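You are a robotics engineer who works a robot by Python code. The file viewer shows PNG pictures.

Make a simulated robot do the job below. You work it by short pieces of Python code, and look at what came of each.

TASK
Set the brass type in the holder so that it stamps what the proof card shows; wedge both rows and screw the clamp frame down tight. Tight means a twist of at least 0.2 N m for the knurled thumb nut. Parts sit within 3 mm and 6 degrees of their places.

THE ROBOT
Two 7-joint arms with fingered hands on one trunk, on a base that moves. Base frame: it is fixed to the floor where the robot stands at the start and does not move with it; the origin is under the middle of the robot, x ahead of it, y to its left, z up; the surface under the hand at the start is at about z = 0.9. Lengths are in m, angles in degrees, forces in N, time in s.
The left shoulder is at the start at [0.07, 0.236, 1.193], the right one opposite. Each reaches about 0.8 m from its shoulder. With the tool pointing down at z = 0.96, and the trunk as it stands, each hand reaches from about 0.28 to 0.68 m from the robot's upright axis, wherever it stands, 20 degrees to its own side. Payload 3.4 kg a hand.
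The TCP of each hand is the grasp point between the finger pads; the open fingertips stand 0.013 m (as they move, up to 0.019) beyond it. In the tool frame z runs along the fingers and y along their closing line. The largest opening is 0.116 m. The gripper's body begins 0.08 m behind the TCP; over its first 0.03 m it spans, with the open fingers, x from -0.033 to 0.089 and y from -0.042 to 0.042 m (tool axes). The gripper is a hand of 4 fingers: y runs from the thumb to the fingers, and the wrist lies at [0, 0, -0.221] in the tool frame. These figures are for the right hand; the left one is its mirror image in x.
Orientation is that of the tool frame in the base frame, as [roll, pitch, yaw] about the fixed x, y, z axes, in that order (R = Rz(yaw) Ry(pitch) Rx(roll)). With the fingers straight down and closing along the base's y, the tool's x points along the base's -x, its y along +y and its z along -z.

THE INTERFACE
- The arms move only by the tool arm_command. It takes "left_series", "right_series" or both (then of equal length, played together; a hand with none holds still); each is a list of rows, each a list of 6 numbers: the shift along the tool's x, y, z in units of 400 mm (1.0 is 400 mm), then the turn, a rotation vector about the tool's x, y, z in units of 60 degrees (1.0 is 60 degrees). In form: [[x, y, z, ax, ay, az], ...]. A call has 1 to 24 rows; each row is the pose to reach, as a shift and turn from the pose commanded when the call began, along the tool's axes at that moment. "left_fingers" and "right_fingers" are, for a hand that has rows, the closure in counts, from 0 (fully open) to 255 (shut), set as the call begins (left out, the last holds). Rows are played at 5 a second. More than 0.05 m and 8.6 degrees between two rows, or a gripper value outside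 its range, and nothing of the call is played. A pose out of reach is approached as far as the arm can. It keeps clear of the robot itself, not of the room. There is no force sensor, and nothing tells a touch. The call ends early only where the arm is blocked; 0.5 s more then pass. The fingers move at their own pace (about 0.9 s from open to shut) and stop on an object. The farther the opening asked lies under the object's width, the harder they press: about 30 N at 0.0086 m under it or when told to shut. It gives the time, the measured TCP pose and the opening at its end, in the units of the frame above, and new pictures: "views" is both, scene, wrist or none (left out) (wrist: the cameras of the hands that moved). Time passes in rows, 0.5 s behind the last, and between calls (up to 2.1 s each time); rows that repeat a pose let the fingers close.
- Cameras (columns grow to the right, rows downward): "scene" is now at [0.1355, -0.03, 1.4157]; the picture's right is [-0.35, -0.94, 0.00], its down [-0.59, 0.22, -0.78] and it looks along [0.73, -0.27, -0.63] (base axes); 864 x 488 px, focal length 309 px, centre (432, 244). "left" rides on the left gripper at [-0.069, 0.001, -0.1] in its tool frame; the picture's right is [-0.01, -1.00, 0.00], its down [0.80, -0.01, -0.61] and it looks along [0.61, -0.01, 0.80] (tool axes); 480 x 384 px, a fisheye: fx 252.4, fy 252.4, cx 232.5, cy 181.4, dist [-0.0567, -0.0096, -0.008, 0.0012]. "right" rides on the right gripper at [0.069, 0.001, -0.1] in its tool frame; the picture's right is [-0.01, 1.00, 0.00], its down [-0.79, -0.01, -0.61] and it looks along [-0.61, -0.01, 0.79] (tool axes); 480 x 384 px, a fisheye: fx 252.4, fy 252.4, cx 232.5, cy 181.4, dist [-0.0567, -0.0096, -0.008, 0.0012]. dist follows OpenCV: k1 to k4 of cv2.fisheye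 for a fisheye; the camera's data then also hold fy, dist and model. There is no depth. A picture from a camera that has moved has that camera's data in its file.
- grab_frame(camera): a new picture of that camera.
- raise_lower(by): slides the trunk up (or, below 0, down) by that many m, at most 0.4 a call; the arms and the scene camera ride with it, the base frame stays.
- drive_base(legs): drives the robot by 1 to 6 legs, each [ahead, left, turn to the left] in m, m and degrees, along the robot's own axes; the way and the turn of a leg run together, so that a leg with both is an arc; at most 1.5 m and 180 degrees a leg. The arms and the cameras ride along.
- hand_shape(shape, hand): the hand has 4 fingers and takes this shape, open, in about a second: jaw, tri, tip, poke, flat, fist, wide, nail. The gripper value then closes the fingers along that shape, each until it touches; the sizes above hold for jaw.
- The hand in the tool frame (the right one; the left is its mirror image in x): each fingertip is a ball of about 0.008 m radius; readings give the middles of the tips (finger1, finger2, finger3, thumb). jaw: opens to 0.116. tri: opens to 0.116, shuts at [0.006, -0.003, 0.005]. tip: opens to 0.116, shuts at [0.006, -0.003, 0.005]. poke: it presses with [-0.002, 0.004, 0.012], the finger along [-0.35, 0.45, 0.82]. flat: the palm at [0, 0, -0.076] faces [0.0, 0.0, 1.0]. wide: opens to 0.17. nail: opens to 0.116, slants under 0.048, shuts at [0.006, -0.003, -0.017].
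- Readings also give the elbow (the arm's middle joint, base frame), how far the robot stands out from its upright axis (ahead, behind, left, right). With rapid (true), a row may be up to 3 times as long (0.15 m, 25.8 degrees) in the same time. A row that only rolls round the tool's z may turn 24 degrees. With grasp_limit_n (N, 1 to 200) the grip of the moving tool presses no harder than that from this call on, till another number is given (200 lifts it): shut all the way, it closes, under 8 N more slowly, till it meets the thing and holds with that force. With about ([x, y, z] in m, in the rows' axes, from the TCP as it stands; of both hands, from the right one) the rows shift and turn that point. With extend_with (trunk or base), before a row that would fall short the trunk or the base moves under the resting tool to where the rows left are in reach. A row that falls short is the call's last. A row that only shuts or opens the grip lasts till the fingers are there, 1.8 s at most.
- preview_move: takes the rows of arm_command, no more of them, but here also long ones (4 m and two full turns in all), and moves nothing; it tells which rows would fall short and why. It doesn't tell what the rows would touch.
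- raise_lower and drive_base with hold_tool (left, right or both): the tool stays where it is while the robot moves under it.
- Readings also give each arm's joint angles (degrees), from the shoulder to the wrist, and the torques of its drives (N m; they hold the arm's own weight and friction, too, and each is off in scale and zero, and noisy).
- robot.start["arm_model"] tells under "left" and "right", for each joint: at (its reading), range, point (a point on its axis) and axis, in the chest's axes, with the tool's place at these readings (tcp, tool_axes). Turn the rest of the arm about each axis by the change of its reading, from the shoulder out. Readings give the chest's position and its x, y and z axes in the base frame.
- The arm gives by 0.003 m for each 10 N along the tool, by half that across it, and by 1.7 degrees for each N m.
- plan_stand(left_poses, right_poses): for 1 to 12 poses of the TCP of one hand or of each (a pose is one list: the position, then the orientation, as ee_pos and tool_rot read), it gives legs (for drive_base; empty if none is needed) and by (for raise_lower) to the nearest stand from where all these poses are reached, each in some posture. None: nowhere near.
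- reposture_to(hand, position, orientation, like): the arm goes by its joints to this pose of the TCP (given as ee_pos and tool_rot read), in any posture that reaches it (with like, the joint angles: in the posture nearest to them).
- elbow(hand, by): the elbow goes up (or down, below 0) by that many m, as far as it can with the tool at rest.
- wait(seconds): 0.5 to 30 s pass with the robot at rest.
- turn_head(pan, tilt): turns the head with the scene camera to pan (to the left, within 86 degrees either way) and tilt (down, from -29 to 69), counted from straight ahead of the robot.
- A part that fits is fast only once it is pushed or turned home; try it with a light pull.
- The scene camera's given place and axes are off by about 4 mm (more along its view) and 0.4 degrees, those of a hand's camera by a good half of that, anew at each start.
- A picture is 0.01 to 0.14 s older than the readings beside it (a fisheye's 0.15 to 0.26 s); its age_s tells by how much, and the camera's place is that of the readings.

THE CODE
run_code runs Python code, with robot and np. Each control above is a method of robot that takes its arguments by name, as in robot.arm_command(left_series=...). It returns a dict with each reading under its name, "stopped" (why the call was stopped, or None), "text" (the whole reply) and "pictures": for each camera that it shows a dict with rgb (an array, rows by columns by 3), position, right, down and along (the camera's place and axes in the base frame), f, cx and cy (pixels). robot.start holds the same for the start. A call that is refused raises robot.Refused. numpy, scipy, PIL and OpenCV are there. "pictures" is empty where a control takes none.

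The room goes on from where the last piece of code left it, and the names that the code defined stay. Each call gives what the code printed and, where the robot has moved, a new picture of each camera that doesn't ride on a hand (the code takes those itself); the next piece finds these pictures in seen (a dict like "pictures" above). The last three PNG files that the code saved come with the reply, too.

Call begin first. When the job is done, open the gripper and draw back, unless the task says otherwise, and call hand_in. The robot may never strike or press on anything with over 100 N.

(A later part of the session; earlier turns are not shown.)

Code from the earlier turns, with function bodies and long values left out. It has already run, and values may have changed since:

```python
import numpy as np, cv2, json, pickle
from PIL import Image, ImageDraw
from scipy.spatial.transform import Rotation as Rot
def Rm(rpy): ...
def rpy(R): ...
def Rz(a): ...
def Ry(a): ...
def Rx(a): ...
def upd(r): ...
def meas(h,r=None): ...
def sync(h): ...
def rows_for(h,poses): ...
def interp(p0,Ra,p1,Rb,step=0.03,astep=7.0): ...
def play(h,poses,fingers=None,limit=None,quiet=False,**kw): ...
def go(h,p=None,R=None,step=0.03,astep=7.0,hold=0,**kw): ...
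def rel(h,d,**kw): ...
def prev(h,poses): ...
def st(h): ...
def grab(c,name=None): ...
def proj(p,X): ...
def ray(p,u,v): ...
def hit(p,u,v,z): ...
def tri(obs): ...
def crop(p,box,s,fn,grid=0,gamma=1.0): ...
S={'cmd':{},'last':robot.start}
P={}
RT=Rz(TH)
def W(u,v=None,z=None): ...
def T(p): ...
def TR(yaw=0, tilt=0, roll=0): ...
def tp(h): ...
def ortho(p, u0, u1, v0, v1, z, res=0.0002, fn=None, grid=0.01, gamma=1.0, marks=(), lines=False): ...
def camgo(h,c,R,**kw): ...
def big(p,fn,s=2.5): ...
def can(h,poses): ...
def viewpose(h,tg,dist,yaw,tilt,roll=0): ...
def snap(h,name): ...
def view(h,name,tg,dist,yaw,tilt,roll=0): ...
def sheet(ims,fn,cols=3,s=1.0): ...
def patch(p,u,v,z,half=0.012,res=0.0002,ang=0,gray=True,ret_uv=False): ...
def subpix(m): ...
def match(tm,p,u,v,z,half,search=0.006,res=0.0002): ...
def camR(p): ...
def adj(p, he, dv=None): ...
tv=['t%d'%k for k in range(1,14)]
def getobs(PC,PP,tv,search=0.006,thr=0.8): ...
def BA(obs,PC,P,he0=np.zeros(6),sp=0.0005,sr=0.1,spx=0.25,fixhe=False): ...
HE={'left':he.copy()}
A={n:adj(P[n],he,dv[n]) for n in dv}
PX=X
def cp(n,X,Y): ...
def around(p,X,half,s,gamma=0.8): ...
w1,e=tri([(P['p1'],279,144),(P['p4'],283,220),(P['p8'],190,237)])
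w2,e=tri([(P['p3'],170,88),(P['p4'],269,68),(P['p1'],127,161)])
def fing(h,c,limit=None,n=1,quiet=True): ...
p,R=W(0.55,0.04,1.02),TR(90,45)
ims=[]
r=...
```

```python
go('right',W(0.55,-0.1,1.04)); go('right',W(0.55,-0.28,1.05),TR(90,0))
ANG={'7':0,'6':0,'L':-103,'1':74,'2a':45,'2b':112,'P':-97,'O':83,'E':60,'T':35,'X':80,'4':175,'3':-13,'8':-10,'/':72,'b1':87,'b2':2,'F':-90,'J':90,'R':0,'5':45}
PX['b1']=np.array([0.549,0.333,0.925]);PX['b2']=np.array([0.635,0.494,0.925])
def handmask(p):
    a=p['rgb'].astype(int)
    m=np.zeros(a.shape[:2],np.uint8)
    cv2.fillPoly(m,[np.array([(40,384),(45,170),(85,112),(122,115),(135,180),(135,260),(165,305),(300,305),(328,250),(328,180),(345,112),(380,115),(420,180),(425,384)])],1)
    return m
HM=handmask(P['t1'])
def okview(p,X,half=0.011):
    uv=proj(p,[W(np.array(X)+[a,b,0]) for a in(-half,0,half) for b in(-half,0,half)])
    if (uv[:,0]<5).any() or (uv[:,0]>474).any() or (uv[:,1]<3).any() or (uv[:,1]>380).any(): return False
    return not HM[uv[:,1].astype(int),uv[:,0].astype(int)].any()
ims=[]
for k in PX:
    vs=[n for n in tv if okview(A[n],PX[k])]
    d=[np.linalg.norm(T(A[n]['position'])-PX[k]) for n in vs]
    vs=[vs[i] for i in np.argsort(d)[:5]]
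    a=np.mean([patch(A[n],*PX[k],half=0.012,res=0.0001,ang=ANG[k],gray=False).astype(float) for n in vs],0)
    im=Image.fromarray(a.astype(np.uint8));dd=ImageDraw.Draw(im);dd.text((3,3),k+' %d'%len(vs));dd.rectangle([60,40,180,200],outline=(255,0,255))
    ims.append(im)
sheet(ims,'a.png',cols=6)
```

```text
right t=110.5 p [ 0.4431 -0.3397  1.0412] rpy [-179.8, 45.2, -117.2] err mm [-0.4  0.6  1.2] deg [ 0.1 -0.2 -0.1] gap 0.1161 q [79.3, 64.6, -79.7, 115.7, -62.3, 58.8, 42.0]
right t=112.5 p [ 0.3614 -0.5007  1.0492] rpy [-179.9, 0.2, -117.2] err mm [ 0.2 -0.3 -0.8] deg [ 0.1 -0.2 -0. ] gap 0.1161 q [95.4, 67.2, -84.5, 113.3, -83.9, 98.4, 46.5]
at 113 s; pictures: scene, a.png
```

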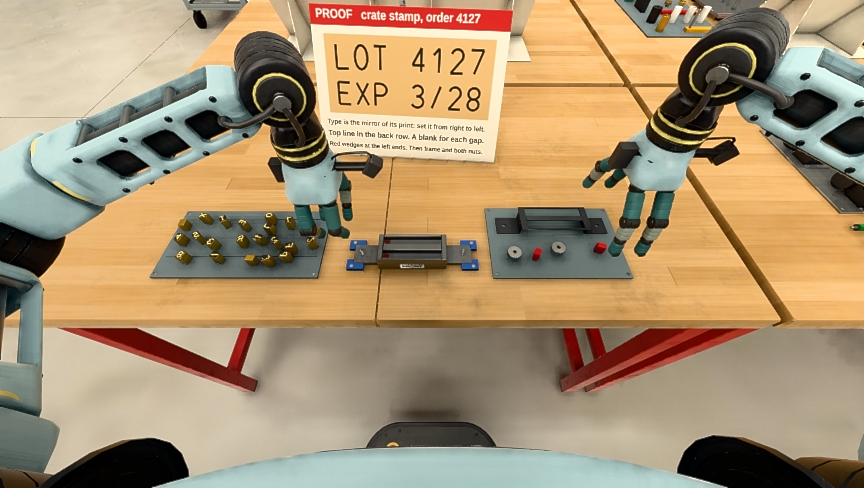

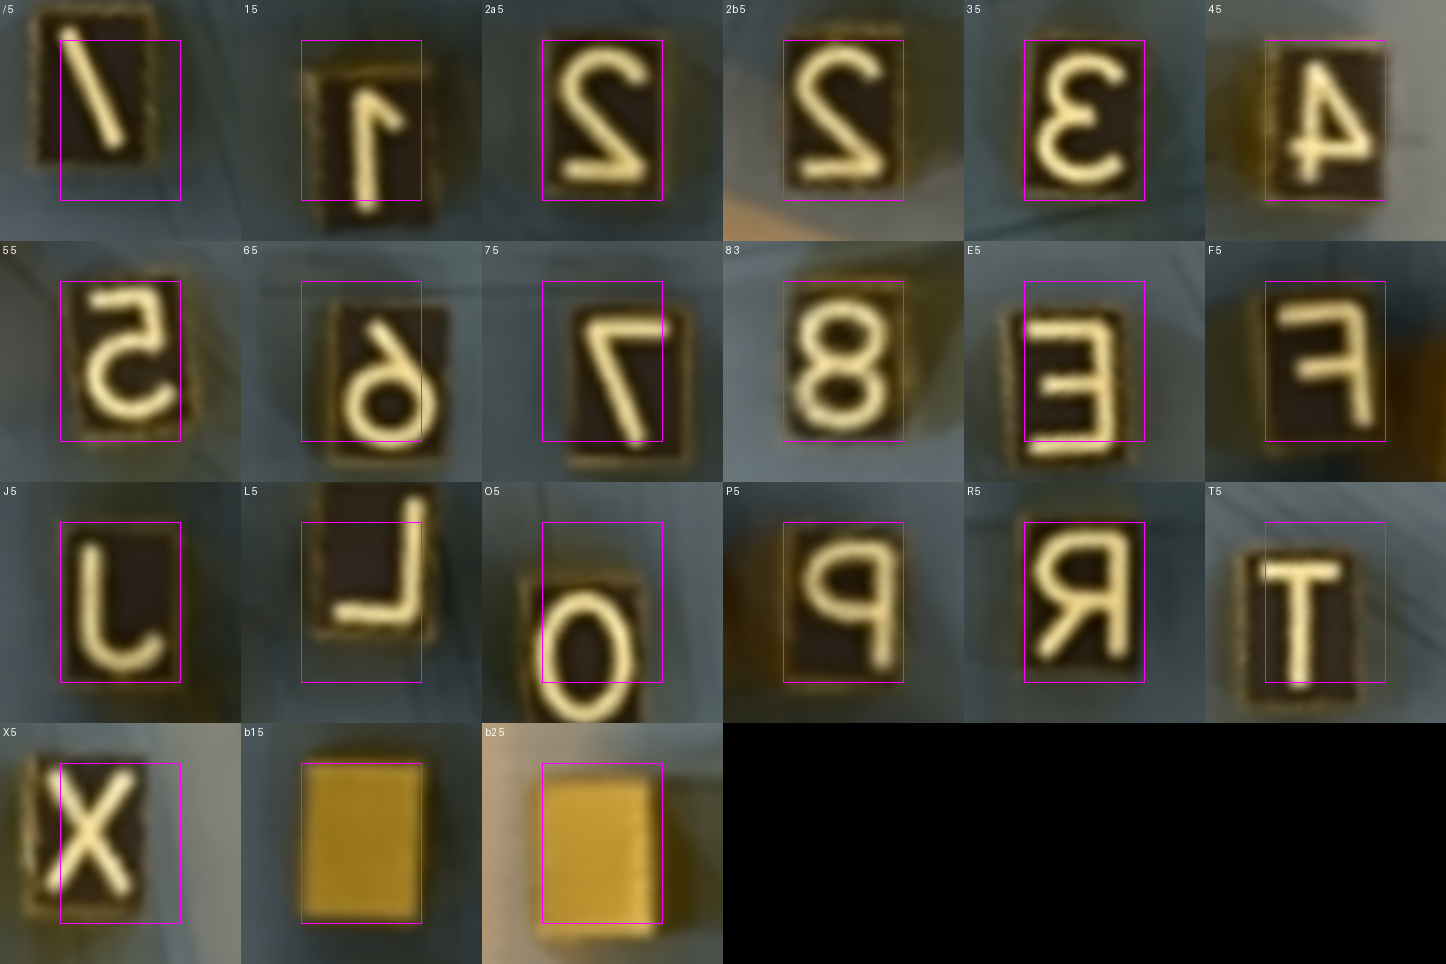

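```python
from scipy.ndimage import map_coordinates, gaussian_filter
from scipy.optimize import minimize
OFF={'/':(3.7,2.7),'1':(-2.9,-1.2),'2a':(0,0),'2b':(1.2,0.2),'3':(0,0),'4':(-.5,0),'5':(1,-1.3),'6':(-2.2,-2.8),'7':(-2.4,-2.6),'8':(-.3,0),'E':(-2.6,1.8),'F':(-.7,.7),'J':(-1.1,-.2),'L':(4.5,-1),'O':(-5.4,1.9),'P':(-.7,0),'R':(.7,.2),'T':(-2.9,2.8),'X':(1,3.1),'b1':(0,0),'b2':(-1.5,1)}
G={n:A[n]['rgb'].astype(float)@np.array([.6,.6,-.4]) for n in tv}
def samp(img,p,X):
    uv=proj(p,X@RT.T);return map_coordinates(img,[uv[:,1],uv[:,0]],order=3,prefilter=False,mode='nearest')
def rect(u,v,z,ang,a,b,n=14,f=0.8):
    t=np.linspace(-f,f,n);o=np.ones(n)
    L=np.concatenate([np.stack([a*o,b*t],1),np.stack([-a*o,b*t],1),np.stack([a*t,b*o],1),np.stack([a*t,-b*o],1)])
    c,s=np.cos(np.radians(ang)),np.sin(np.radians(ang))
    return np.stack([u+c*L[:,0]-s*L[:,1],v+s*L[:,0]+c*L[:,1],np.full(len(L),z)],1)
FIT={}
for k in PX:
    c0=PX[k]+Rz(ANG[k])@np.array([*OFF[k],0])/1e3
    vs=[n for n in tv if okview(A[n],c0,0.009)]
    def f(x):
        u,v,z=c0[0]+x[0]/1e3,c0[1]+x[1]/1e3,(0.925 if k[0]=='b' else .928)+x[2]/1e3;an=ANG[k]+x[3]*5;a=.0078+x[4]/1e3;b=.0058+x[5]/1e3
        s=0
        for n in vs:
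            if k[0]=='b': s+=np.mean(samp(G[n],A[n],rect(u,v,z,an,a-.0005,b-.0005))-samp(G[n],A[n],rect(u,v,z,an,a+.0005,b+.0005)))
            else:
                g=np.minimum(G[n],110)
                s+=np.mean(samp(g,A[n],rect(u,v,z,an,a,b))-.5*samp(g,A[n],rect(u,v,z,an,a+.0009,b+.0009))-.5*samp(np.minimum(g,60),A[n],rect(u,v,z,an,a-.0008,b-.0008)))
        return -s/len(vs)
    r=minimize(f,np.zeros(6),method='Nelder-Mead',options=dict(initial_simplex=np.vstack([np.zeros(6),np.eye(6)*.3]),xatol=.01,fatol=.001,maxiter=1500));x=r.x
    FIT[k]=np.array([c0[0]+x[0]/1e3,c0[1]+x[1]/1e3,(0.925 if k[0]=='b' else .928)+x[2]/1e3,ANG[k]+x[3]*5])
    print(k,len(vs),np.round(FIT[k][:3]*1e3,1),round(FIT[k][3],1),'size',round(2*(7.8+x[4]),2),round(2*(5.8+x[5]),2),round(r.fun,1),np.round(x[:2],1))
ims=[]
for k in PX:
    vs=[n for n in tv if okview(A[n],FIT[k][:3])]
    d=[np.linalg.norm(T(A[n]['position'])-FIT[k][:3]) for n in vs]
    vs=[vs[i] for i in np.argsort(d)[:5]]
    a=np.mean([patch(A[n],*FIT[k][:3],half=0.012,res=0.0001,ang=FIT[k][3],gray=False).astype(float) for n in vs],0)
    im=Image.fromarray(a.astype(np.uint8));dd=ImageDraw.Draw(im);dd.text((3,3),k);dd.rectangle([60,40,180,200],outline=(255,0,255))
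    ims.append(im)
sheet(ims,'a.png',cols=6)
import matplotlib; matplotlib.use('Agg'); import matplotlib.pyplot as plt
fig,ax=plt.subplots(2,1,figsize=(14,9))
us=np.arange(.53,.603,.0001)
for n in ['h2','h7','h3','h4']:
    g=A[n]['rgb'].astype(float).mean(2)
    pr=np.mean([samp(g,A[n],np.stack([us+(v-.033)*0.008,np.full(len(us),v),np.full(len(us),.933)],1)) for v in np.linspace(0,.06,30)],0)
    ax[0].plot(us*1e3,pr,label=n)
vv=np.arange(-.036,.103,.0001)
for n in ['h2','h7','h6','h8']:
    g=A[n]['rgb'].astype(float).mean(2)
    pr=np.mean([samp(g,A[n],np.stack([np.full(len(vv),u),vv,np.full(len(vv),.933)],1)) for u in np.linspace(.577,.587,10)],0)
    ax[1].plot(vv*1e3,pr,label=n)
for a in ax: a.legend();a.minorticks_on();a.grid(which='both',alpha=.3)
plt.tight_layout();plt.savefig('b.png')
```

```text
/ 7 [554.  398.2 928.7] 71.2 size 16.26 12.03 -10.3 [-0.2 -0.4]
1 11 [594.9 330.1 928.5] 76.4 size 16.29 12.02 -7.7 [-0.1 -0.3]
2a 9 [586.8 297.  928.6] 43.6 size 12.32 6.36 -27.9 [0.5 0.2]
2b 10 [585.5 228.7 928.5] 112.1 size 14.41 12.62 -17.2 [-0.2  0.7]
3 9 [584.3 417.2 928.5] -17.0 size 16.14 12.17 -9.2 [ 0.4 -0. ]
4 7 [596.  484.  928.5] 172.0 size 16.78 13.41 -15.5 [-0.3  0.8]
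5 6 [599.9 451.3 924.3] 49.7 size 11.59 9.47 -20.4 [-0.8  0.4]
6 11 [635.4 241.7 928.2] -1.0 size 16.73 13.41 -12.2 [ 0.1 -0.7]
7 11 [635.  282.4 928.1] -0.1 size 14.25 11.99 -16.3 [-0.8  0.1]
8 4 [554.5 461.7 928.2] -11.5 size 17.4 12.83 -11.8 [-0.6  0.2]
E 9 [629.3 372.9 928.1] 62.0 size 12.6 10.31 -28.0 [-0.6  0.3]
F 10 [575.2 266.7 928.1] -86.5 size 14.2 10.43 -21.3 [0.5 0.9]
J 9 [548.3 301.  928.7] 92.2 size 10.65 9.32 -20.2 [0.9 0.7]
L 11 [621.5 318.4 928.3] -103.8 size 14.32 10.23 -19.0 [ 0.  -1.1]
O 12 [646.7 324.9 928.4] 84.1 size 16.62 9.08 -14.0 [-1.3  0. ]
P 10 [555.9 271.7 927.8] -98.7 size 13.9 10.54 -20.7 [0.5 0.6]
R 9 [589.5 363.8 928.6] -0.7 size 13.77 10.51 -18.1 [-1.1  1.1]
T 9 [639.4 415.  928.3] 35.0 size 14.36 12.31 -17.1 [-0.4 -0.6]
X 7 [649.6 458.3 927.6] 78.7 size 17.42 13.32 -14.5 [0.7 0.7]
b1 8 [549.1 333.3 924.9] 84.7 size 15.47 11.53 -52.7 [0.1 0.3]
b2 8 [633.7 494.9 924.2] 3.0 size 15.17 10.94 -37.4 [ 0.2 -0.1]
Traceback (most recent call last):
  File "code22", line 38, in <module>
    import matplotlib; matplotlib.use('Agg'); import matplotlib.pyplot as plt
    ^^^^^^^^^^^^^^^^^
ModuleNotFoundError: No module named 'matplotlib'
at 113 s; pictures: a.png
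```

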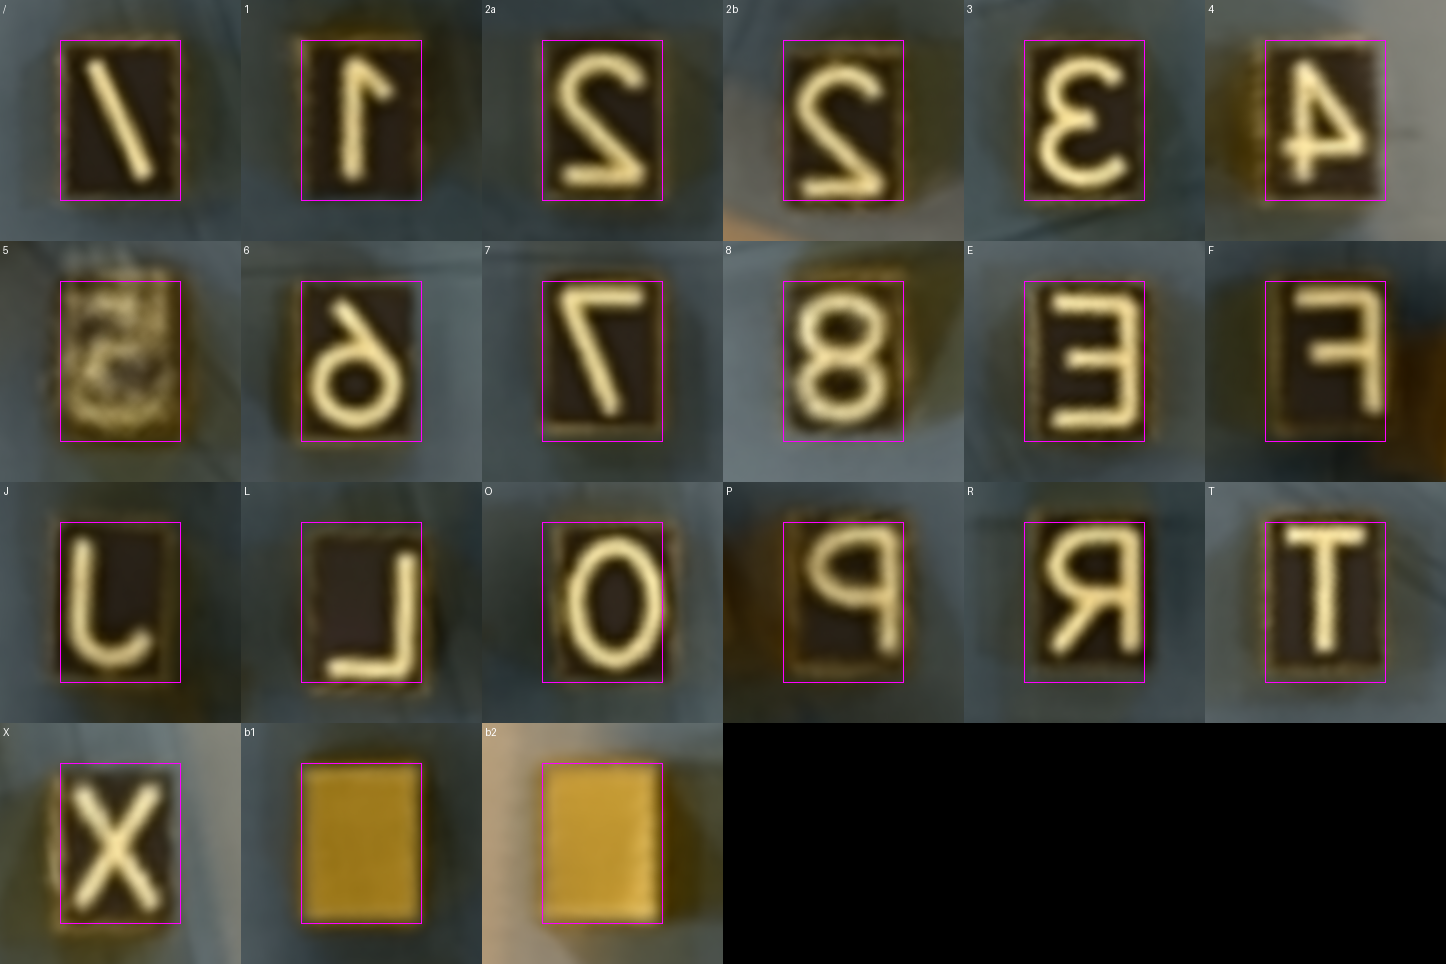

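```python
def boxpts(u,v,ang,a,b,z0,z1):
    L=np.array([[sa*a,sb*b,z] for z in (z0,z1) for sa,sb in ((1,1),(1,-1),(-1,-1),(-1,1))])
    return L@Rz(ang).T+[u,v,0]
def hullpts(uv,n=48):
    h=cv2.convexHull(uv.astype(np.float32),returnPoints=False)[:,0];q=uv[h];c=q.mean(0)
    pts=[];nr=[];w=[]
    for i in range(len(q)):
        a,b=q[i],q[(i+1)%len(q)];L=np.linalg.norm(b-a)
        if L<1e-6: continue
        nn=np.array([b[1]-a[1],a[0]-b[0]])/L
        if nn@(a-c)<0: nn=-nn
        for t in np.linspace(.1,.9,8): pts.append(a+(b-a)*t);nr.append(nn);w.append(L/8)
    return np.array(pts),np.array(nr),np.array(w)
def yel(p):
    a=p['rgb'].astype(float); return np.clip((a[...,0]-a[...,2])/(a.sum(2)/3+25),-.15,.3)
Y={n:yel(A[n]) for n in tv}
def silscore(img,p,pts):
    q,nr,w=hullpts(proj(p,pts@RT.T))
    f=lambda z: map_coordinates(img,[z[:,1],z[:,0]],order=1,mode='nearest')
    return np.sum(w*(f(q-.9*nr)-f(q+.9*nr)))/w.sum()
F2={}
for k in PX:
    c0=PX[k]+Rz(ANG[k])@np.array([*OFF[k],0])/1e3
    vs=[n for n in tv if okview(A[n],c0,0.009)]
    zt=.925 if k[0]=='b' else .928
    def f(x): return -np.mean([silscore(Y[n],A[n],boxpts(c0[0]+x[0]/1e3,c0[1]+x[1]/1e3,ANG[k]+x[2]*5,.008+x[3]/1e3,.006+x[3]/1e3,.904+x[4]/1e3,zt)) for n in vs])
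    r=minimize(f,np.zeros(5),method='Nelder-Mead',options=dict(initial_simplex=np.vstack([np.zeros(5),np.eye(5)*.4]),xatol=.02,fatol=.0005));x=r.x
    F2[k]=np.array([c0[0]+x[0]/1e3,c0[1]+x[1]/1e3,zt,ANG[k]+x[2]*5])
    print(k,len(vs),np.round(F2[k][:3]*1e3,1),round(F2[k][3],1),'rim ang',round(FIT[k][3],1),'grow',round(x[3],2),'zb',round(904+x[4],1),round(r.fun,2),np.round(x[:2],1))
ims=[]
for k in PX:
    vs=[n for n in tv if okview(A[n],F2[k][:3])]
    d=[np.linalg.norm(T(A[n]['position'])-F2[k][:3]) for n in vs]
    vs=[vs[i] for i in np.argsort(d)[:5]]
    a=np.mean([patch(A[n],*F2[k][:2],F2[k][2]+.0004,half=0.012,res=0.0001,ang=F2[k][3],gray=False).astype(float) for n in vs],0)
    im=Image.fromarray(a.astype(np.uint8));dd=ImageDraw.Draw(im);dd.text((3,3),k);dd.rectangle([60,40,180,200],outline=(255,0,255))
    ims.append(im)
sheet(ims,'a.png',cols=6)
def plot(series,fn=None,w=1400,h=420,xt=1):
    im=Image.new('RGB',(w,h),'white');d=ImageDraw.Draw(im)
    x0=min(s[0].min() for s in series);x1=max(s[0].max() for s in series);y0=min(s[1].min() for s in series);y1=max(s[1].max() for s in series)
    for x in np.arange(np.ceil(x0/xt)*xt,x1,xt):
        X=(x-x0)/(x1-x0)*w;m=round(x/xt)%5==0;d.line([(X,0),(X,h)],fill=(170,170,170) if m else (230,230,230))
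        if m: d.text((X+1,h-12),'%g'%x,fill='black')
    for i,s in enumerate(series):
        c=['red','blue','green','black','orange','purple'][i%6]
        d.line(list(zip((s[0]-x0)/(x1-x0)*w,h-15-(s[1]-y0)/(y1-y0)*(h-25))),fill=c);d.text((5,12*i),s[2],fill=c)
    if fn: im.save(fn)
    return im
us=np.arange(.53,.603,.0001);s1=[];s2=[]
for n in ['h2','h7','h3','h4']:
    g=A[n]['rgb'].astype(float).mean(2)
    s1.append((us*1e3,np.mean([samp(g,A[n],np.stack([us+(v-.033)*0.008,np.full(len(us),v),np.full(len(us),.933)],1)) for v in np.linspace(0,.06,30)],0),n))
vv=np.arange(-.036,.103,.0001)
for n in ['h2','h7','h6','h8']:
    g=A[n]['rgb'].astype(float).mean(2)
    s2.append((vv*1e3,np.mean([samp(g,A[n],np.stack([np.full(len(vv),u),vv,np.full(len(vv),.933)],1)) for u in np.linspace(.577,.587,10)],0),n))
sheet([plot(s1),plot(s2)],'b.png',cols=1)
```

```text
/ 7 [554.  398.5 928. ] 71.4 rim ang 71.2 grow 0.2 zb 906.0 -0.3 [-0.2 -0.2]
1 11 [595.1 330.1 928. ] 76.1 rim ang 76.4 grow 0.17 zb 905.9 -0.31 [ 0.1 -0.2]
2a 9 [586.9 297.1 928. ] 44.2 rim ang 43.6 grow 0.28 zb 905.9 -0.31 [0.6 0.4]
2b 10 [585.7 227.7 928. ] 113.0 rim ang 112.1 grow 0.25 zb 905.7 -0.23 [ 0.1 -0.3]
3 9 [584.3 417.3 928. ] -17.2 rim ang -17.0 grow 0.12 zb 906.2 -0.32 [0.4 0.1]
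4 7 [596.  483.5 928. ] 173.2 rim ang 172.0 grow 0.09 zb 905.4 -0.26 [-0.2  0.3]
5 6 [600.4 451.1 928. ] 52.0 rim ang 49.7 grow 0.18 zb 905.6 -0.3 [-0.3  0.2]
6 11 [635.4 242.4 928. ] -0.3 rim ang -1.0 grow 0.12 zb 905.5 -0.27 [0.1 0. ]
7 11 [636.  282.4 928. ] -0.3 rim ang -0.1 grow 0.19 zb 905.6 -0.3 [0.2 0. ]
8 4 [555.2 461.7 928. ] -11.6 rim ang -11.5 grow 0.26 zb 905.6 -0.31 [0.1 0.2]
E 9 [630.1 372.6 928. ] 62.0 rim ang 62.0 grow 0.19 zb 905.8 -0.3 [ 0.1 -0. ]
F 10 [574.2 265.9 928. ] -84.8 rim ang -86.5 grow 0.45 zb 906.0 -0.27 [-0.6  0.2]
J 9 [547.2 301.2 928. ] 89.1 rim ang 92.2 grow 0.13 zb 905.9 -0.31 [-0.2  0.8]
L 11 [620.9 319.6 928. ] -104.8 rim ang -103.8 grow 0.36 zb 906.2 -0.3 [-0.6  0.1]
O 12 [647.9 324.7 928. ] 83.9 rim ang 84.1 grow 0.21 zb 905.7 -0.3 [-0.1 -0.1]
P 10 [555.2 271.  928. ] -100.0 rim ang -98.7 grow 0.54 zb 906.2 -0.28 [-0.2 -0.1]
R 9 [590.7 362.9 928. ] -0.3 rim ang -0.7 grow 0.14 zb 905.9 -0.32 [0.1 0.1]
T 9 [640.4 415.6 928. ] 34.6 rim ang 35.0 grow 0.12 zb 905.8 -0.28 [0.6 0.1]
X 7 [648.8 457.6 928. ] 79.0 rim ang 78.7 grow 0.24 zb 905.8 -0.28 [-0.1  0. ]
b1 8 [548.9 333.1 925. ] 84.5 rim ang 84.7 grow 0.63 zb 906.9 -0.31 [-0.1  0.1]
b2 8 [633.8 495.2 925. ] 3.0 rim ang 3.0 grow 0.4 zb 905.4 -0.23 [0.3 0.3]
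at 113 s; pictures: a.png, b.png
```

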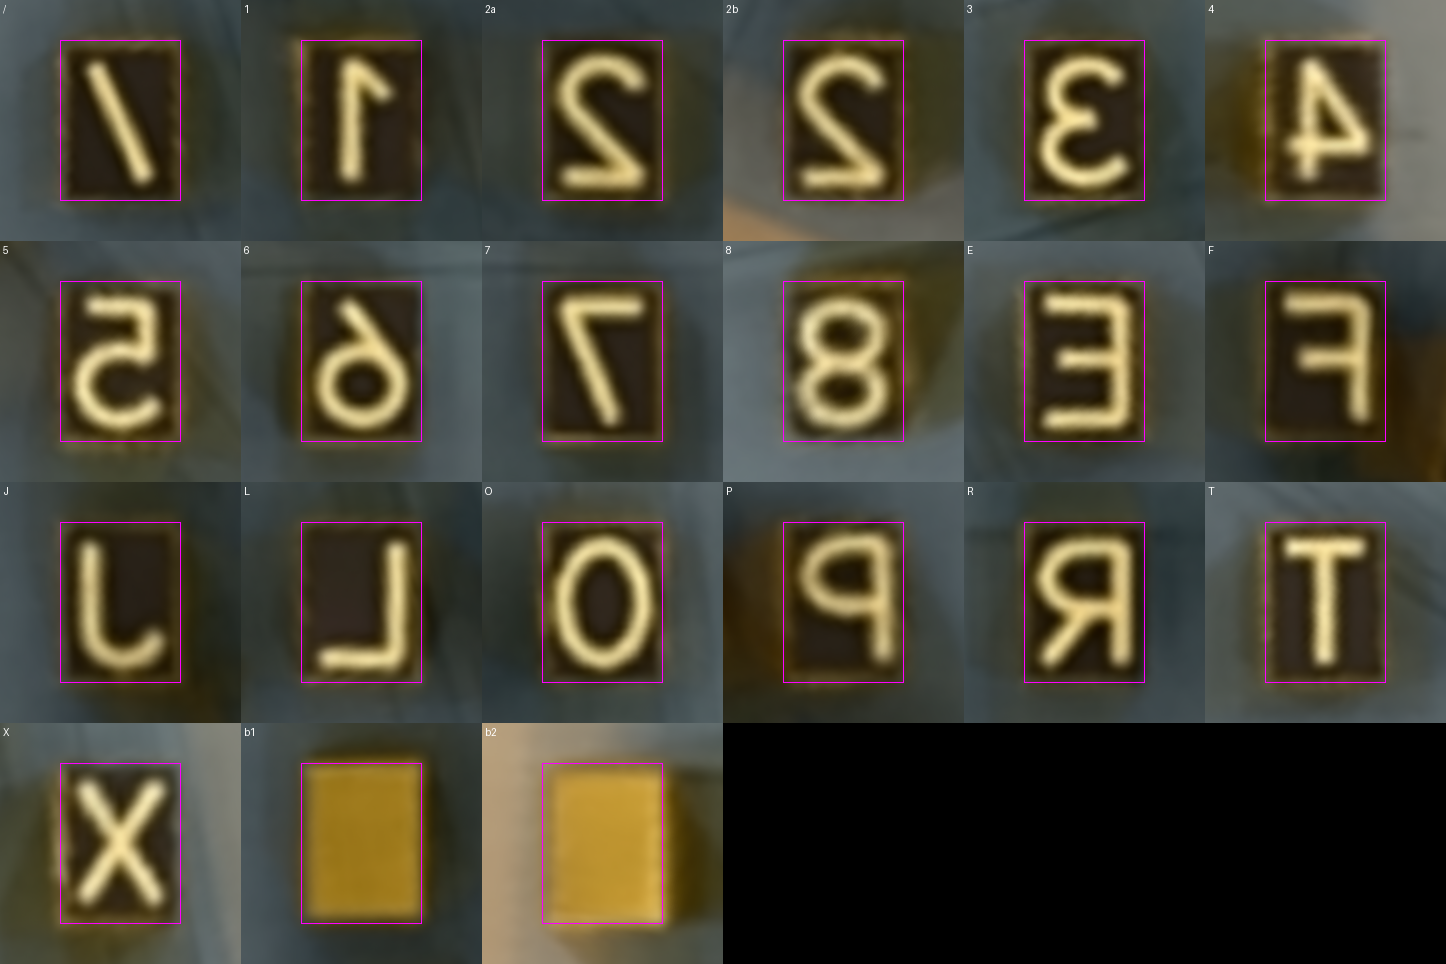

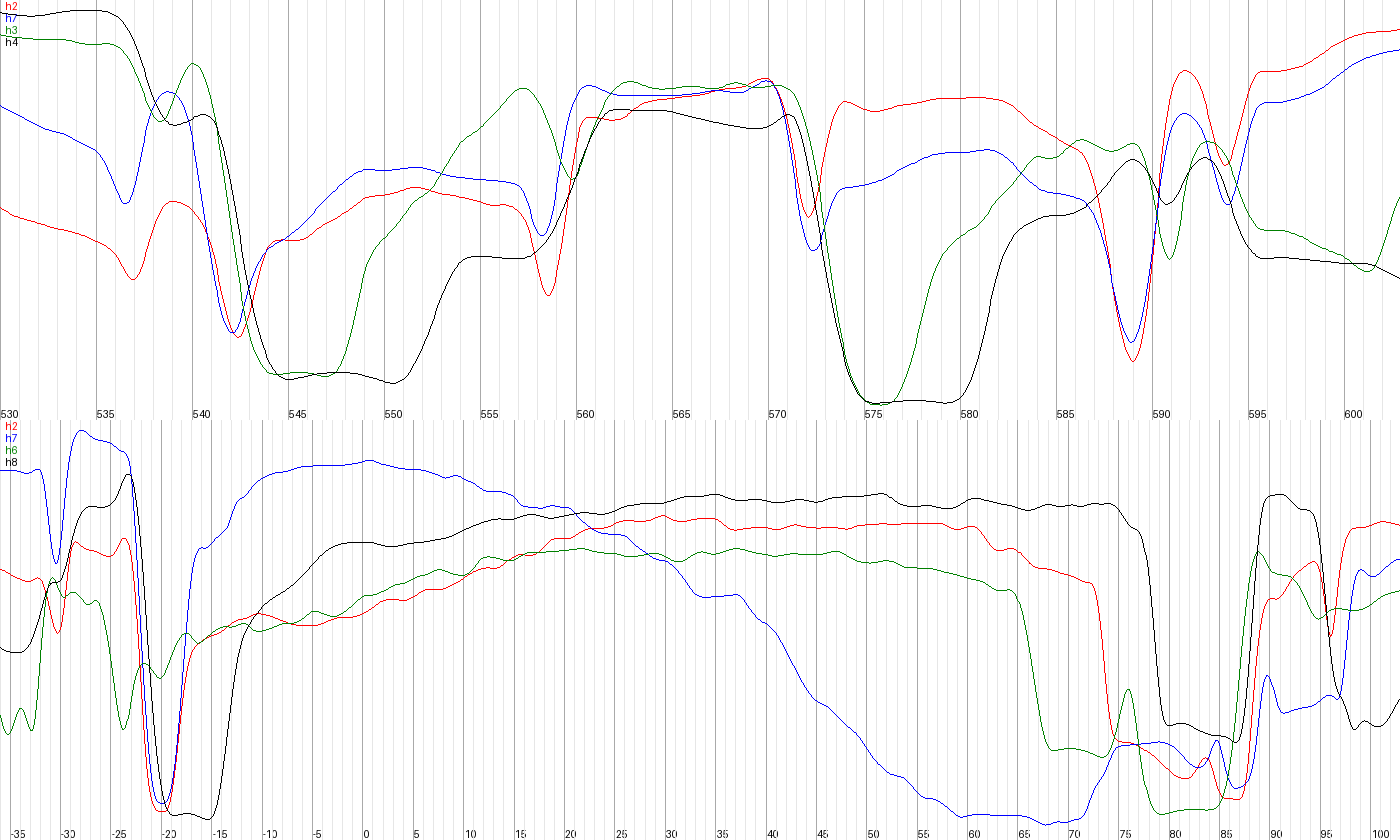

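```python
lib5=r'''
GP={'left':np.array([0.019,0,0.0042]),'right':np.array([-0.019,0,0.0042])}
def gpose(h,g,yaw,tilt):
    # yaw: direction in which the fingers lean; tilt>0: the pair away from the camera is the low one
    R=TR(yaw,tilt) if h=='left' else TR(yaw+180,-tilt)
    return W(g)-R@GP[h],R
def gpos(h,cmd=False):
    p,R=S['cmd'][h] if cmd else meas(h)
    return T(p+R@GP[h])
def cnt(gap): return int(round(255*(1-gap/0.1161)))
def boxdist(X,f,a=.008,b=.006):
    L=(np.atleast_2d(X)-[f[0],f[1],0])@Rz(f[3])
    d=np.stack([abs(L[:,0])-a,abs(L[:,1])-b,L[:,2]-f[2]],1)
    return np.linalg.norm(np.maximum(d,0),axis=1)+np.minimum(d.max(1),0)
def fingerballs(h,p,R,gap):
    out=[];rad=[]
    for x in(.019,-.019):
        for s in(1,-1):
            for t,r in((0,.008),(.006,.0085),(.012,.009),(.02,.0095),(.03,.011)):
                out.append(T(p+R@np.array([x,s*(gap/2+.008+t*.57),.0042-t*.82])));rad.append(r)
    return np.array(out),np.array(rad)
'''
open('lib5.py','w').write(lib5);exec(lib5)
ORDER=['L','O','T','b1','4','1','2a','7','E','X','P','b2','3','/','2b','8']
left=dict(F2)
for k in ORDER:
    f=left.pop(k)
    res=[]
    for name,da,gap in(('long',-90,.021),('narrow',0,.017)):
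        p,R=gpose('left',[f[0],f[1],f[2]-.004],f[3]+da,28)
        B,rad=fingerballs('left',p,R,gap)
        c={j:(boxdist(B,left[j])-rad).min()*1e3 for j in left}
        j=min(c,key=c.get);res.append('%s: %s %.1f'%(name,j,c[j]))
    print(k,'yaw %.0f'%(f[3]-90),res)
pickle.dump((P,A,F2,HE),open('state.pkl','wb'))
```

```text
L yaw -195 ['long: 7 2.6', 'narrow: O -7.7']
O yaw -6 ['long: 7 3.3', 'narrow: E 6.6']
T yaw -55 ['long: X 6.6', 'narrow: X 6.9']
b1 yaw -5 ['long: J -7.3', 'narrow: 1 4.3']
4 yaw 83 ['long: b2 5.3', 'narrow: 5 -4.1']
1 yaw -14 ['long: 2a -5.9', 'narrow: R 5.8']
2a yaw -46 ['long: P -1.6', 'narrow: J 4.3']
7 yaw -90 ['long: 6 9.2', 'narrow: 6 2.6']
E yaw -28 ['long: R 6.9', 'narrow: R 5.3']
X yaw -11 ['long: b2 3.1', 'narrow: 5 5.0']
P yaw -190 ['long: J -1.5', 'narrow: F -11.4']
b2 yaw -87 ['long: 5 6.7', 'narrow: 5 10.6']
3 yaw -107 ['long: / 5.8', 'narrow: 5 0.6']
/ yaw -19 ['long: R 6.2', 'narrow: R 8.1']
2b yaw 23 ['long: F 0.7', 'narrow: F 7.7']
8 yaw -102 ['long: 5 7.0', 'narrow: 5 9.9']
at 113 s; pictures: none, as the robot has not moved
```

```python
lib6=r'''
def gpath(h,g,yaw,tilt,step=0.03,astep=7.5):
    g0,y0,t0=S['g'][h];g=np.array(g,float)
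    n=1
    while True:
        ps=[gpose(h,g0+(g-g0)*i/n,y0+(yaw-y0)*i/n,t0+(tilt-t0)*i/n) for i in range(n+1)]
        if np.linalg.norm(ps[1][0]-ps[0][0])<=step+1e-9 and np.degrees(Rot.from_matrix(ps[0][1].T@ps[1][1]).magnitude())<=astep+1e-9: break
        n+=1
    return ps[1:]
def gm(h,g=None,yaw=None,tilt=None,step=0.03,astep=7.5,hold=0,check=False,**kw):
    g0,y0,t0=S['g'][h]
    g=g0 if g is None else np.array(g,float);yaw=y0 if yaw is None else yaw;tilt=t0 if tilt is None else tilt
    ps=gpath(h,g,yaw,tilt,step,astep)
    if check:
        ok,t=can(h,ps[::-1][::max(1,int(np.ceil(len(ps)/24)))][::-1])
        if not ok: raise RuntimeError('out of reach: '+t)
    q=kw.pop('quiet',False)
    r=play(h,ps+[ps[-1]]*hold,quiet=True,**kw)
    S['g'][h]=(g,yaw,tilt)
    if r['stopped']: raise RuntimeError('stopped')
    if not q: gst(h)
    return r
def gr(h,d,**kw): return gm(h,S['g'][h][0]+np.array(d,float),**kw)
def gst(h):
    r=S['last'];g,y,t=S['g'][h];p,R=meas(h);Rc=S['cmd'][h][1]
    print(h,'t=%.0f'%r['clock'],'g',np.round(g*1e3,1),'yaw %.1f tilt %.1f'%(y,t),'err',np.round((gpos(h)-g)*1e3,1),np.round(T(Rot.from_matrix(R@Rc.T).as_rotvec(degrees=True)),1),'gap %.1f'%(r[h+'_finger_gap']*1e3),'q',np.round(r[h+'_joint angles']).astype(int))
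def shot(h,name=None):
    p=snap(h,name or 'tmp'); a=adj(p,HE[h])
    if name: A[name]=a
    return a
'''
open('lib6.py','w').write(lib6);exec(lib6)
p,R=S['cmd']['left'];S['cmd']['left']=(p+np.array([-.0006,.0017,.0003]),R)
S['g']={'left':(gpos('left',True),-90,0)}
upd(robot.hand_shape(shape='tip',hand='left'))
gm('left',[0.6,0.3,1.0],0,10,fingers=cnt(.021))
f=F2['L']
ps=gpath('left',[f[0],f[1],0.96],165,28)
print(prev('left',ps[::-1][::2][::-1]+[gpose('left',[f[0],f[1],0.924],165,28)]))
```

```text
left t=117 g [ 600.  300. 1000.] yaw 0.0 tilt 10.0 err [-0.4  0.2 -0.2] [-0.1  0.  -0.2] gap 20.9 q [  75   65  -69  107 -100   91  -51]
every row is in reach
left fingertips at the last pose, as now bent (base frame): [[0.661, 0.01, 0.941], [0.686, -0.013, 0.924], [0.711, 0.014, 0.924], [0.685, 0.037, 0.941]]
at 117 s; pictures: scene
```

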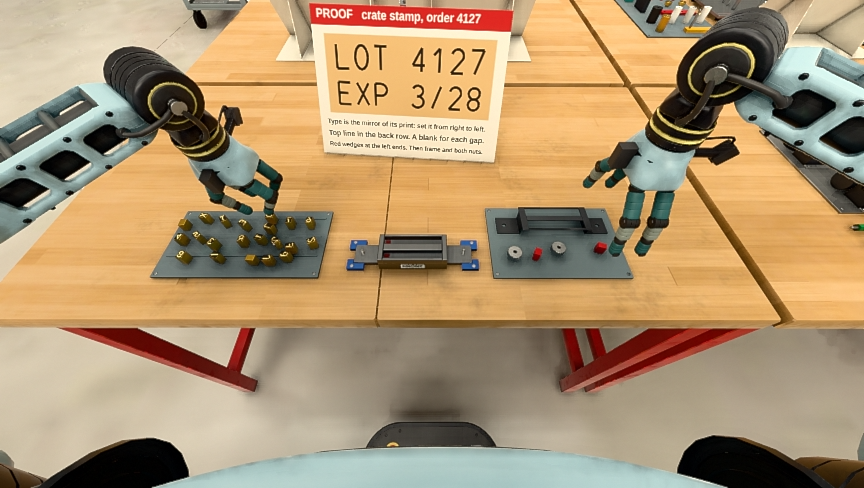

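```python
lib7=r'''
from scipy.ndimage import map_coordinates, spline_filter
from scipy.optimize import minimize
def lum(p):
    if 'lum' not in p: p['lum']=spline_filter(p['rgb'].astype(float)@np.array([.5,.4,.1]))
    return p['lum']
def sampl(p,X,img=None):
    uv=proj(p,X@RT.T);return map_coordinates(lum(p) if img is None else img,[uv[:,1],uv[:,0]],order=3,prefilter=False,mode='nearest')
def grid(a,b,res=.0003):
    aa=np.arange(-a,a+1e-9,res);bb=np.arange(-b,b+1e-9,res);aa-=aa.mean();bb-=bb.mean()
    U,V=np.meshgrid(aa,bb,indexing='ij');return np.stack([U.ravel(),V.ravel(),0*U.ravel()],1)
GG=grid(.0072,.0052)
def ncc(a,b):
    a=a-a.mean();b=b-b.mean();return a@b/np.sqrt((a@a)*(b@b)+1e-9)
def locate(p,k,f,search=.003,freez=False,angs=(0,)):
    tm=TM[k];f=np.array(f,float)
    def sc(x): 
        z=f[2]+(x[3]/1e3*3 if freez else 0)
        c=np.array([f[0]+x[0]/1e3,f[1]+x[1]/1e3,f[2]])
        if freez:
            o=T(p['position']);c=o+(c-o)*(z-o[2])/(f[2]-o[2])
        return -ncc(tm,sampl(p,GG@Rz(f[3]+x[2]*5).T+c)),c
    n=4 if freez else 3
    s=np.arange(-search*1e3,search*1e3+.01,.75)
    best=min(([a,b,an/5,0][:n] for a in s for b in s for an in angs),key=lambda x:sc(x)[0])
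    r=minimize(lambda x:sc(x)[0],best,method='Nelder-Mead',options=dict(initial_simplex=np.vstack([np.zeros(n),np.eye(n)*.3])+best,xatol=.01,fatol=1e-5))
    c=sc(r.x)[1]
    return np.array([*c,f[3]+r.x[2]*5]),-r.fun
def overlay(p,boxes=(),pts=(),box=(152,95,312,255),s=5,fn=None,segs=(),gamma=.8):
    im=crop(p,box,s,None,gamma=gamma);d=ImageDraw.Draw(im)
    tr=lambda X:[tuple(q) for q in (proj(p,np.array(X)@RT.T)-[box[0]-.5,box[1]-.5])*s]
    for b in boxes:
        q=tr(b)
        for i in range(4):
            d.line([q[4+i],q[4+(i+1)%4]],fill=(255,0,255));d.line([q[i],q[(i+1)%4]],fill=(0,255,255))
    for a,b in segs: d.line(tr(np.linspace(a,b,20)),fill=(0,255,0))
    for X in pts:
        x,y=tr([X])[0];d.line([(x-6,y),(x+6,y)],fill='red');d.line([(x,y-6),(x,y+6)],fill='red')
    if fn: im.save(fn)
    return im
def tips(h):
    p,R=meas(h);return np.array([T(p+R@np.array(t)) for t in S['last'][h+'_fingertips']])
'''
open('lib7.py','w').write(lib7);exec(lib7)
TM={}
for k in F2:
    if k[0]=='b': continue
    F2[k][2]=.9284
    vs=[n for n in tv if okview(A[n],F2[k][:3])]
    d=[np.linalg.norm(T(A[n]['position'])-F2[k][:3]) for n in vs]
    vs=[vs[i] for i in np.argsort(d)[:5]]
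    TM[k]=np.mean([sampl(A[n],GG@Rz(F2[k][3]).T+F2[k][:3]) for n in vs],0)
f=F2['L']
gm('left',[f[0],f[1],0.98],f[3]+270,28)
gm('left',[f[0],f[1],0.945],hold=2,step=.02)
p=shot('left','pre')
e,sc=locate(p,'L',f);print((e-f)*[1e3,1e3,1e3,1],sc)
e2,sc=locate(p,'L',f,freez=True);print((e2-f)*[1e3,1e3,1e3,1],sc)
overlay(p,[boxpts(e[0],e[1],e[3],.008,.006,.905,e[2])],tips('left'),fn='a.png')
```

```text
left t=122 g [620.9 319.6 980. ] yaw 165.2 tilt 28.0 err [ 0.4 -0.6 -0.6] [ 0.2 -0.  -0. ] gap 20.9 q [ 100   40 -108   66  -74  109   99]
left t=123 g [620.9 319.6 945. ] yaw 165.2 tilt 28.0 err [-0.5  0.3  0.4] [ 0.2  0.1 -0. ] gap 20.9 q [  96   40 -109   65  -75  106   99]
[ 0.3565 -0.11    0.     -0.7727] 0.9713290635830533
[ 0.5567 -0.1289 -1.1159 -0.7471] 0.9716624022003643
at 123 s; pictures: scene, a.png
```

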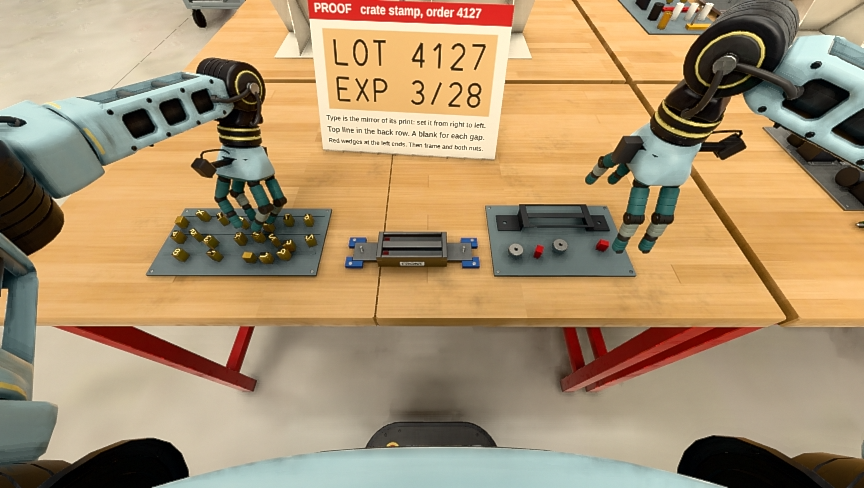

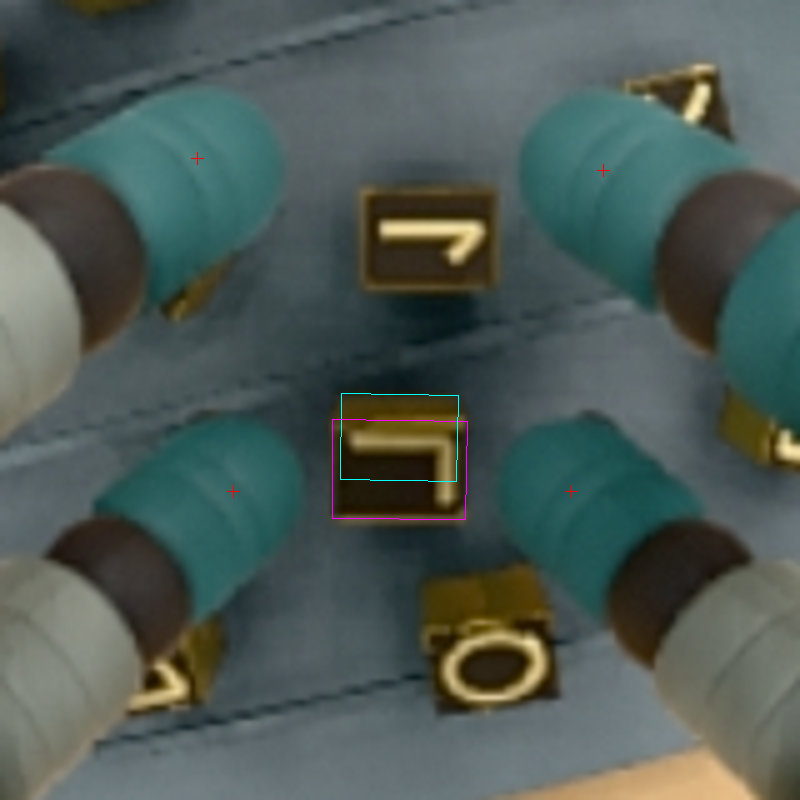

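```python
def intool(h,e):
    # piece pose relative to the grip point, in the grip's level frame: lean direction, left of it, up
    g=gpos(h);yaw=S['g'][h][1]
    return np.round(np.r_[Rz(yaw).T@(e[:3]-g)*1e3,(e[3]-90-yaw+90)%180-90],2)
gm('left',[f[0]+.0002,f[1],0.9243],step=.008,hold=2)
p=shot('left','pre2');e,sc=locate(p,'L',f);print(intool('left',e),sc)
i1=overlay(p,[boxpts(e[0],e[1],e[3],.008,.006,.905,e[2])],tips('left'),s=4)
fing('left',cnt(.0125),n=4,quiet=False)
p=shot('left','g');e,sc=locate(p,'L',f);print(intool('left',e),sc,(e-f)*[1e3,1e3,1e3,1])
i2=overlay(p,[boxpts(e[0],e[1],e[3],.008,.006,.905,e[2])],tips('left'),s=4)
sheet([i1,i2],'a.png',cols=2)
```

```text
left t=124 g [621.1 319.6 924.3] yaw 165.2 tilt 28.0 err [ 0.6 -0.5 -0.2] [ 0.2  0.1 -0.1] gap 20.9 q [  94   39 -110   64  -76  104   98]
[ 1.3  -1.57  4.25  0.11] 0.9423436334363819
228 0.0151 [[-18.8, 4.0, -0.1], [19.3, 12.8, 3.5], [19.6, -13.6, 3.1], [-19.5, -9.6, 0.8]]
[ 1.09 -1.04  4.55 -0.59] 0.9683245587028229 [ 0.2333  0.7325  0.     -0.5882]
at 126 s; pictures: scene, a.png
```

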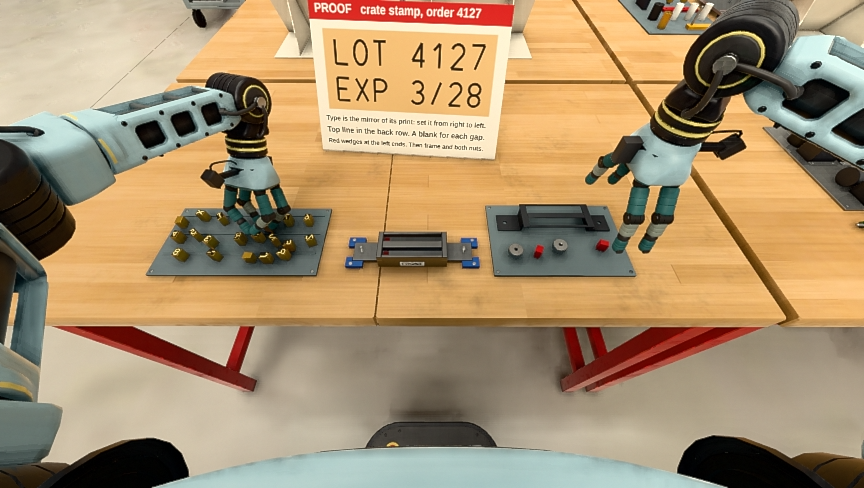

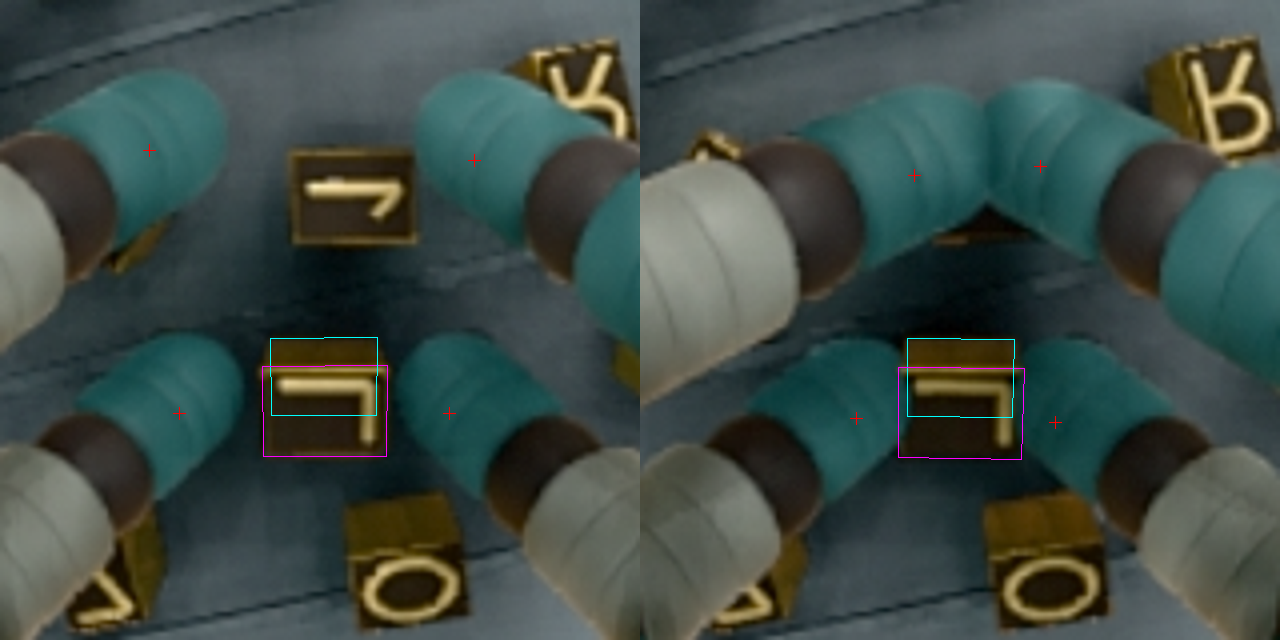

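```python
def held(h,k,rel,name='held',freez=True,search=.003):
    p=shot(h,name);g=gpos(h);yaw=S['g'][h][1]
    f=np.r_[g+Rz(yaw)@np.array(rel[:3])/1e3,yaw+90+rel[3]]
    e,sc=locate(p,k,f,search=search,freez=freez)
    return p,e,sc
rel0=intool('left',e)
gr('left',[0,0,.04],step=.008,hold=2)
p,e,sc=held('left','L',rel0);print(intool('left',e),sc)
p,e,sc=held('left','L',rel0,freez=False);print(intool('left',e),sc)
print(S['last']['left_fingertips'])
overlay(p,[boxpts(e[0],e[1],e[3],.008,.006,e[2]-.023,e[2])],tips('left'),fn='a.png')
```

```text
left t=128 g [621.1 319.6 964.3] yaw 165.2 tilt 28.0 err [ 0.2 -0.7 -2.3] [ 0.2  0.1 -0.1] gap 12.1 q [  97   40 -108   65  -75  108   99]
[ 0.81 -0.58  2.39 -0.14] 0.9710982791025348
[ 1.88 -0.17  4.55 -0.88] 0.9622803444386616
[[-0.0188, 0.013, 0.004], [0.0196, 0.0159, 0.0043], [0.0195, -0.015, 0.0052], [-0.0194, -0.014, 0.0051]]
at 129 s; pictures: scene, a.png
```

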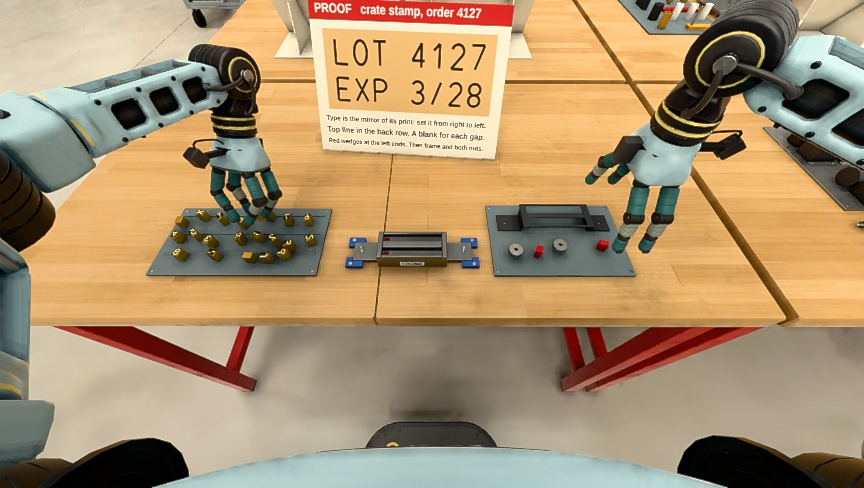

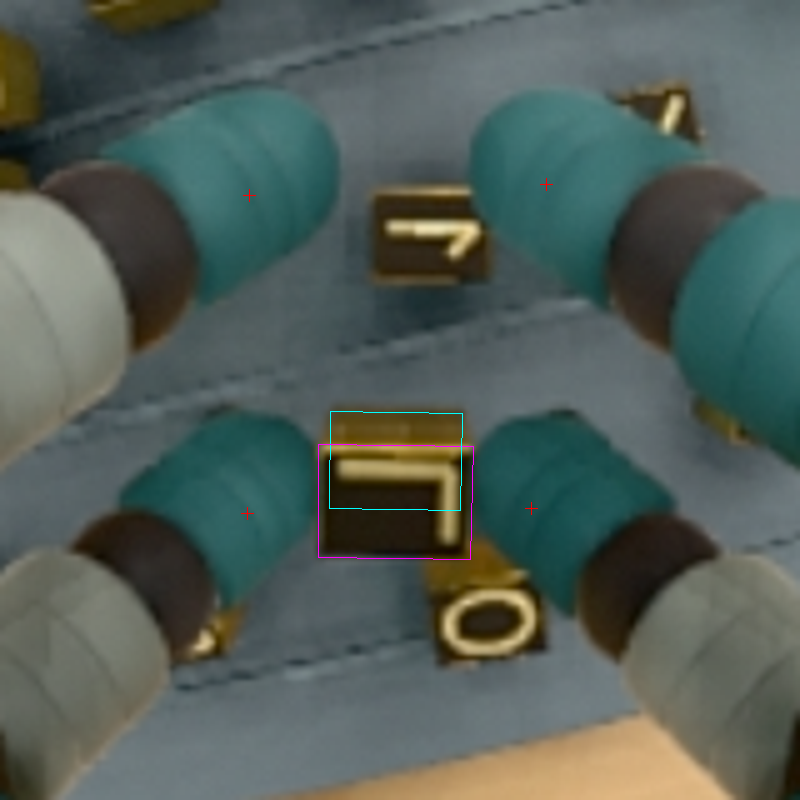

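```python
gm('left',[f[0]+.0002,f[1],0.9285],step=.008,hold=2)
rel1=np.array([1,-.5,3.5,-.3])
def rep(tag,k='L'):
    p,e,sc=held('left',k,rel1);t=np.array(S['last']['left_fingertips'])*1e3
    print(tag,'t=%.1f'%S['last']['clock'],intool('left',e),round(sc,3),'gap',S['last']['left_finger_gap'],'y',t[:,1].round(1),'z',t[:,2].round(1))
    return overlay(p,[boxpts(e[0],e[1],e[3],.008,.006,e[2]-.023,e[2])],tips('left'),s=3)
ims=[rep('low')]
upd(robot.wait(seconds=1));ims.append(rep('wait'))
fing('left',255,limit=6,n=5);ims.append(rep('lim6'))
upd(robot.wait(seconds=1));ims.append(rep('wait'))
gr('left',[0,0,.003],hold=3,quiet=True);ims.append(rep('up'))
upd(robot.wait(seconds=3));ims.append(rep('wait'))
sheet(ims,'a.png',cols=3)
```

```text
left t=130 g [621.1 319.6 928.5] yaw 165.2 tilt 28.0 err [ 0.7  0.2 -0.1] [ 0.2  0.1 -0.1] gap 13.8 q [  94   40 -109   64  -76  104   98]
low t=130.3 [ 0.17  0.8  -0.27  0.12] 0.948 gap 0.0138 y [ 13.8  14.8 -14.8 -14. ] z [4.5 3.9 4.1 5.1]
wait t=131.3 [ 0.94  1.01 -0.74 -0.84] 0.967 gap 0.0114 y [ 13.8  15.5 -15.9 -14. ] z [4.5 5.2 4.7 5.1]
lim6 t=133.1 [-0.2   0.61 -3.25 -0.1 ] 0.963 gap 0.0048 y [  5.9  13.7 -13.8  -6.3] z [3.9 5.6 4.5 3.9]
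wait t=134.1 [-0.18  0.62 -3.18 -0.12] 0.964 gap 0.0048 y [  5.9  13.7 -13.8  -6.3] z [3.9 5.6 4.5 3.9]
up t=135.0 [-0.97  1.71 -3.37 -0.38] 0.968 gap 0.0048 y [  5.9  13.7 -13.8  -6.3] z [3.9 5.6 4.5 3.9]
wait t=138.0 [-0.99  1.82 -3.5  -0.33] 0.962 gap 0.0048 y [  5.9  13.7 -13.8  -6.3] z [3.9 5.6 4.5 3.9]
at 138 s; pictures: scene, a.png
```

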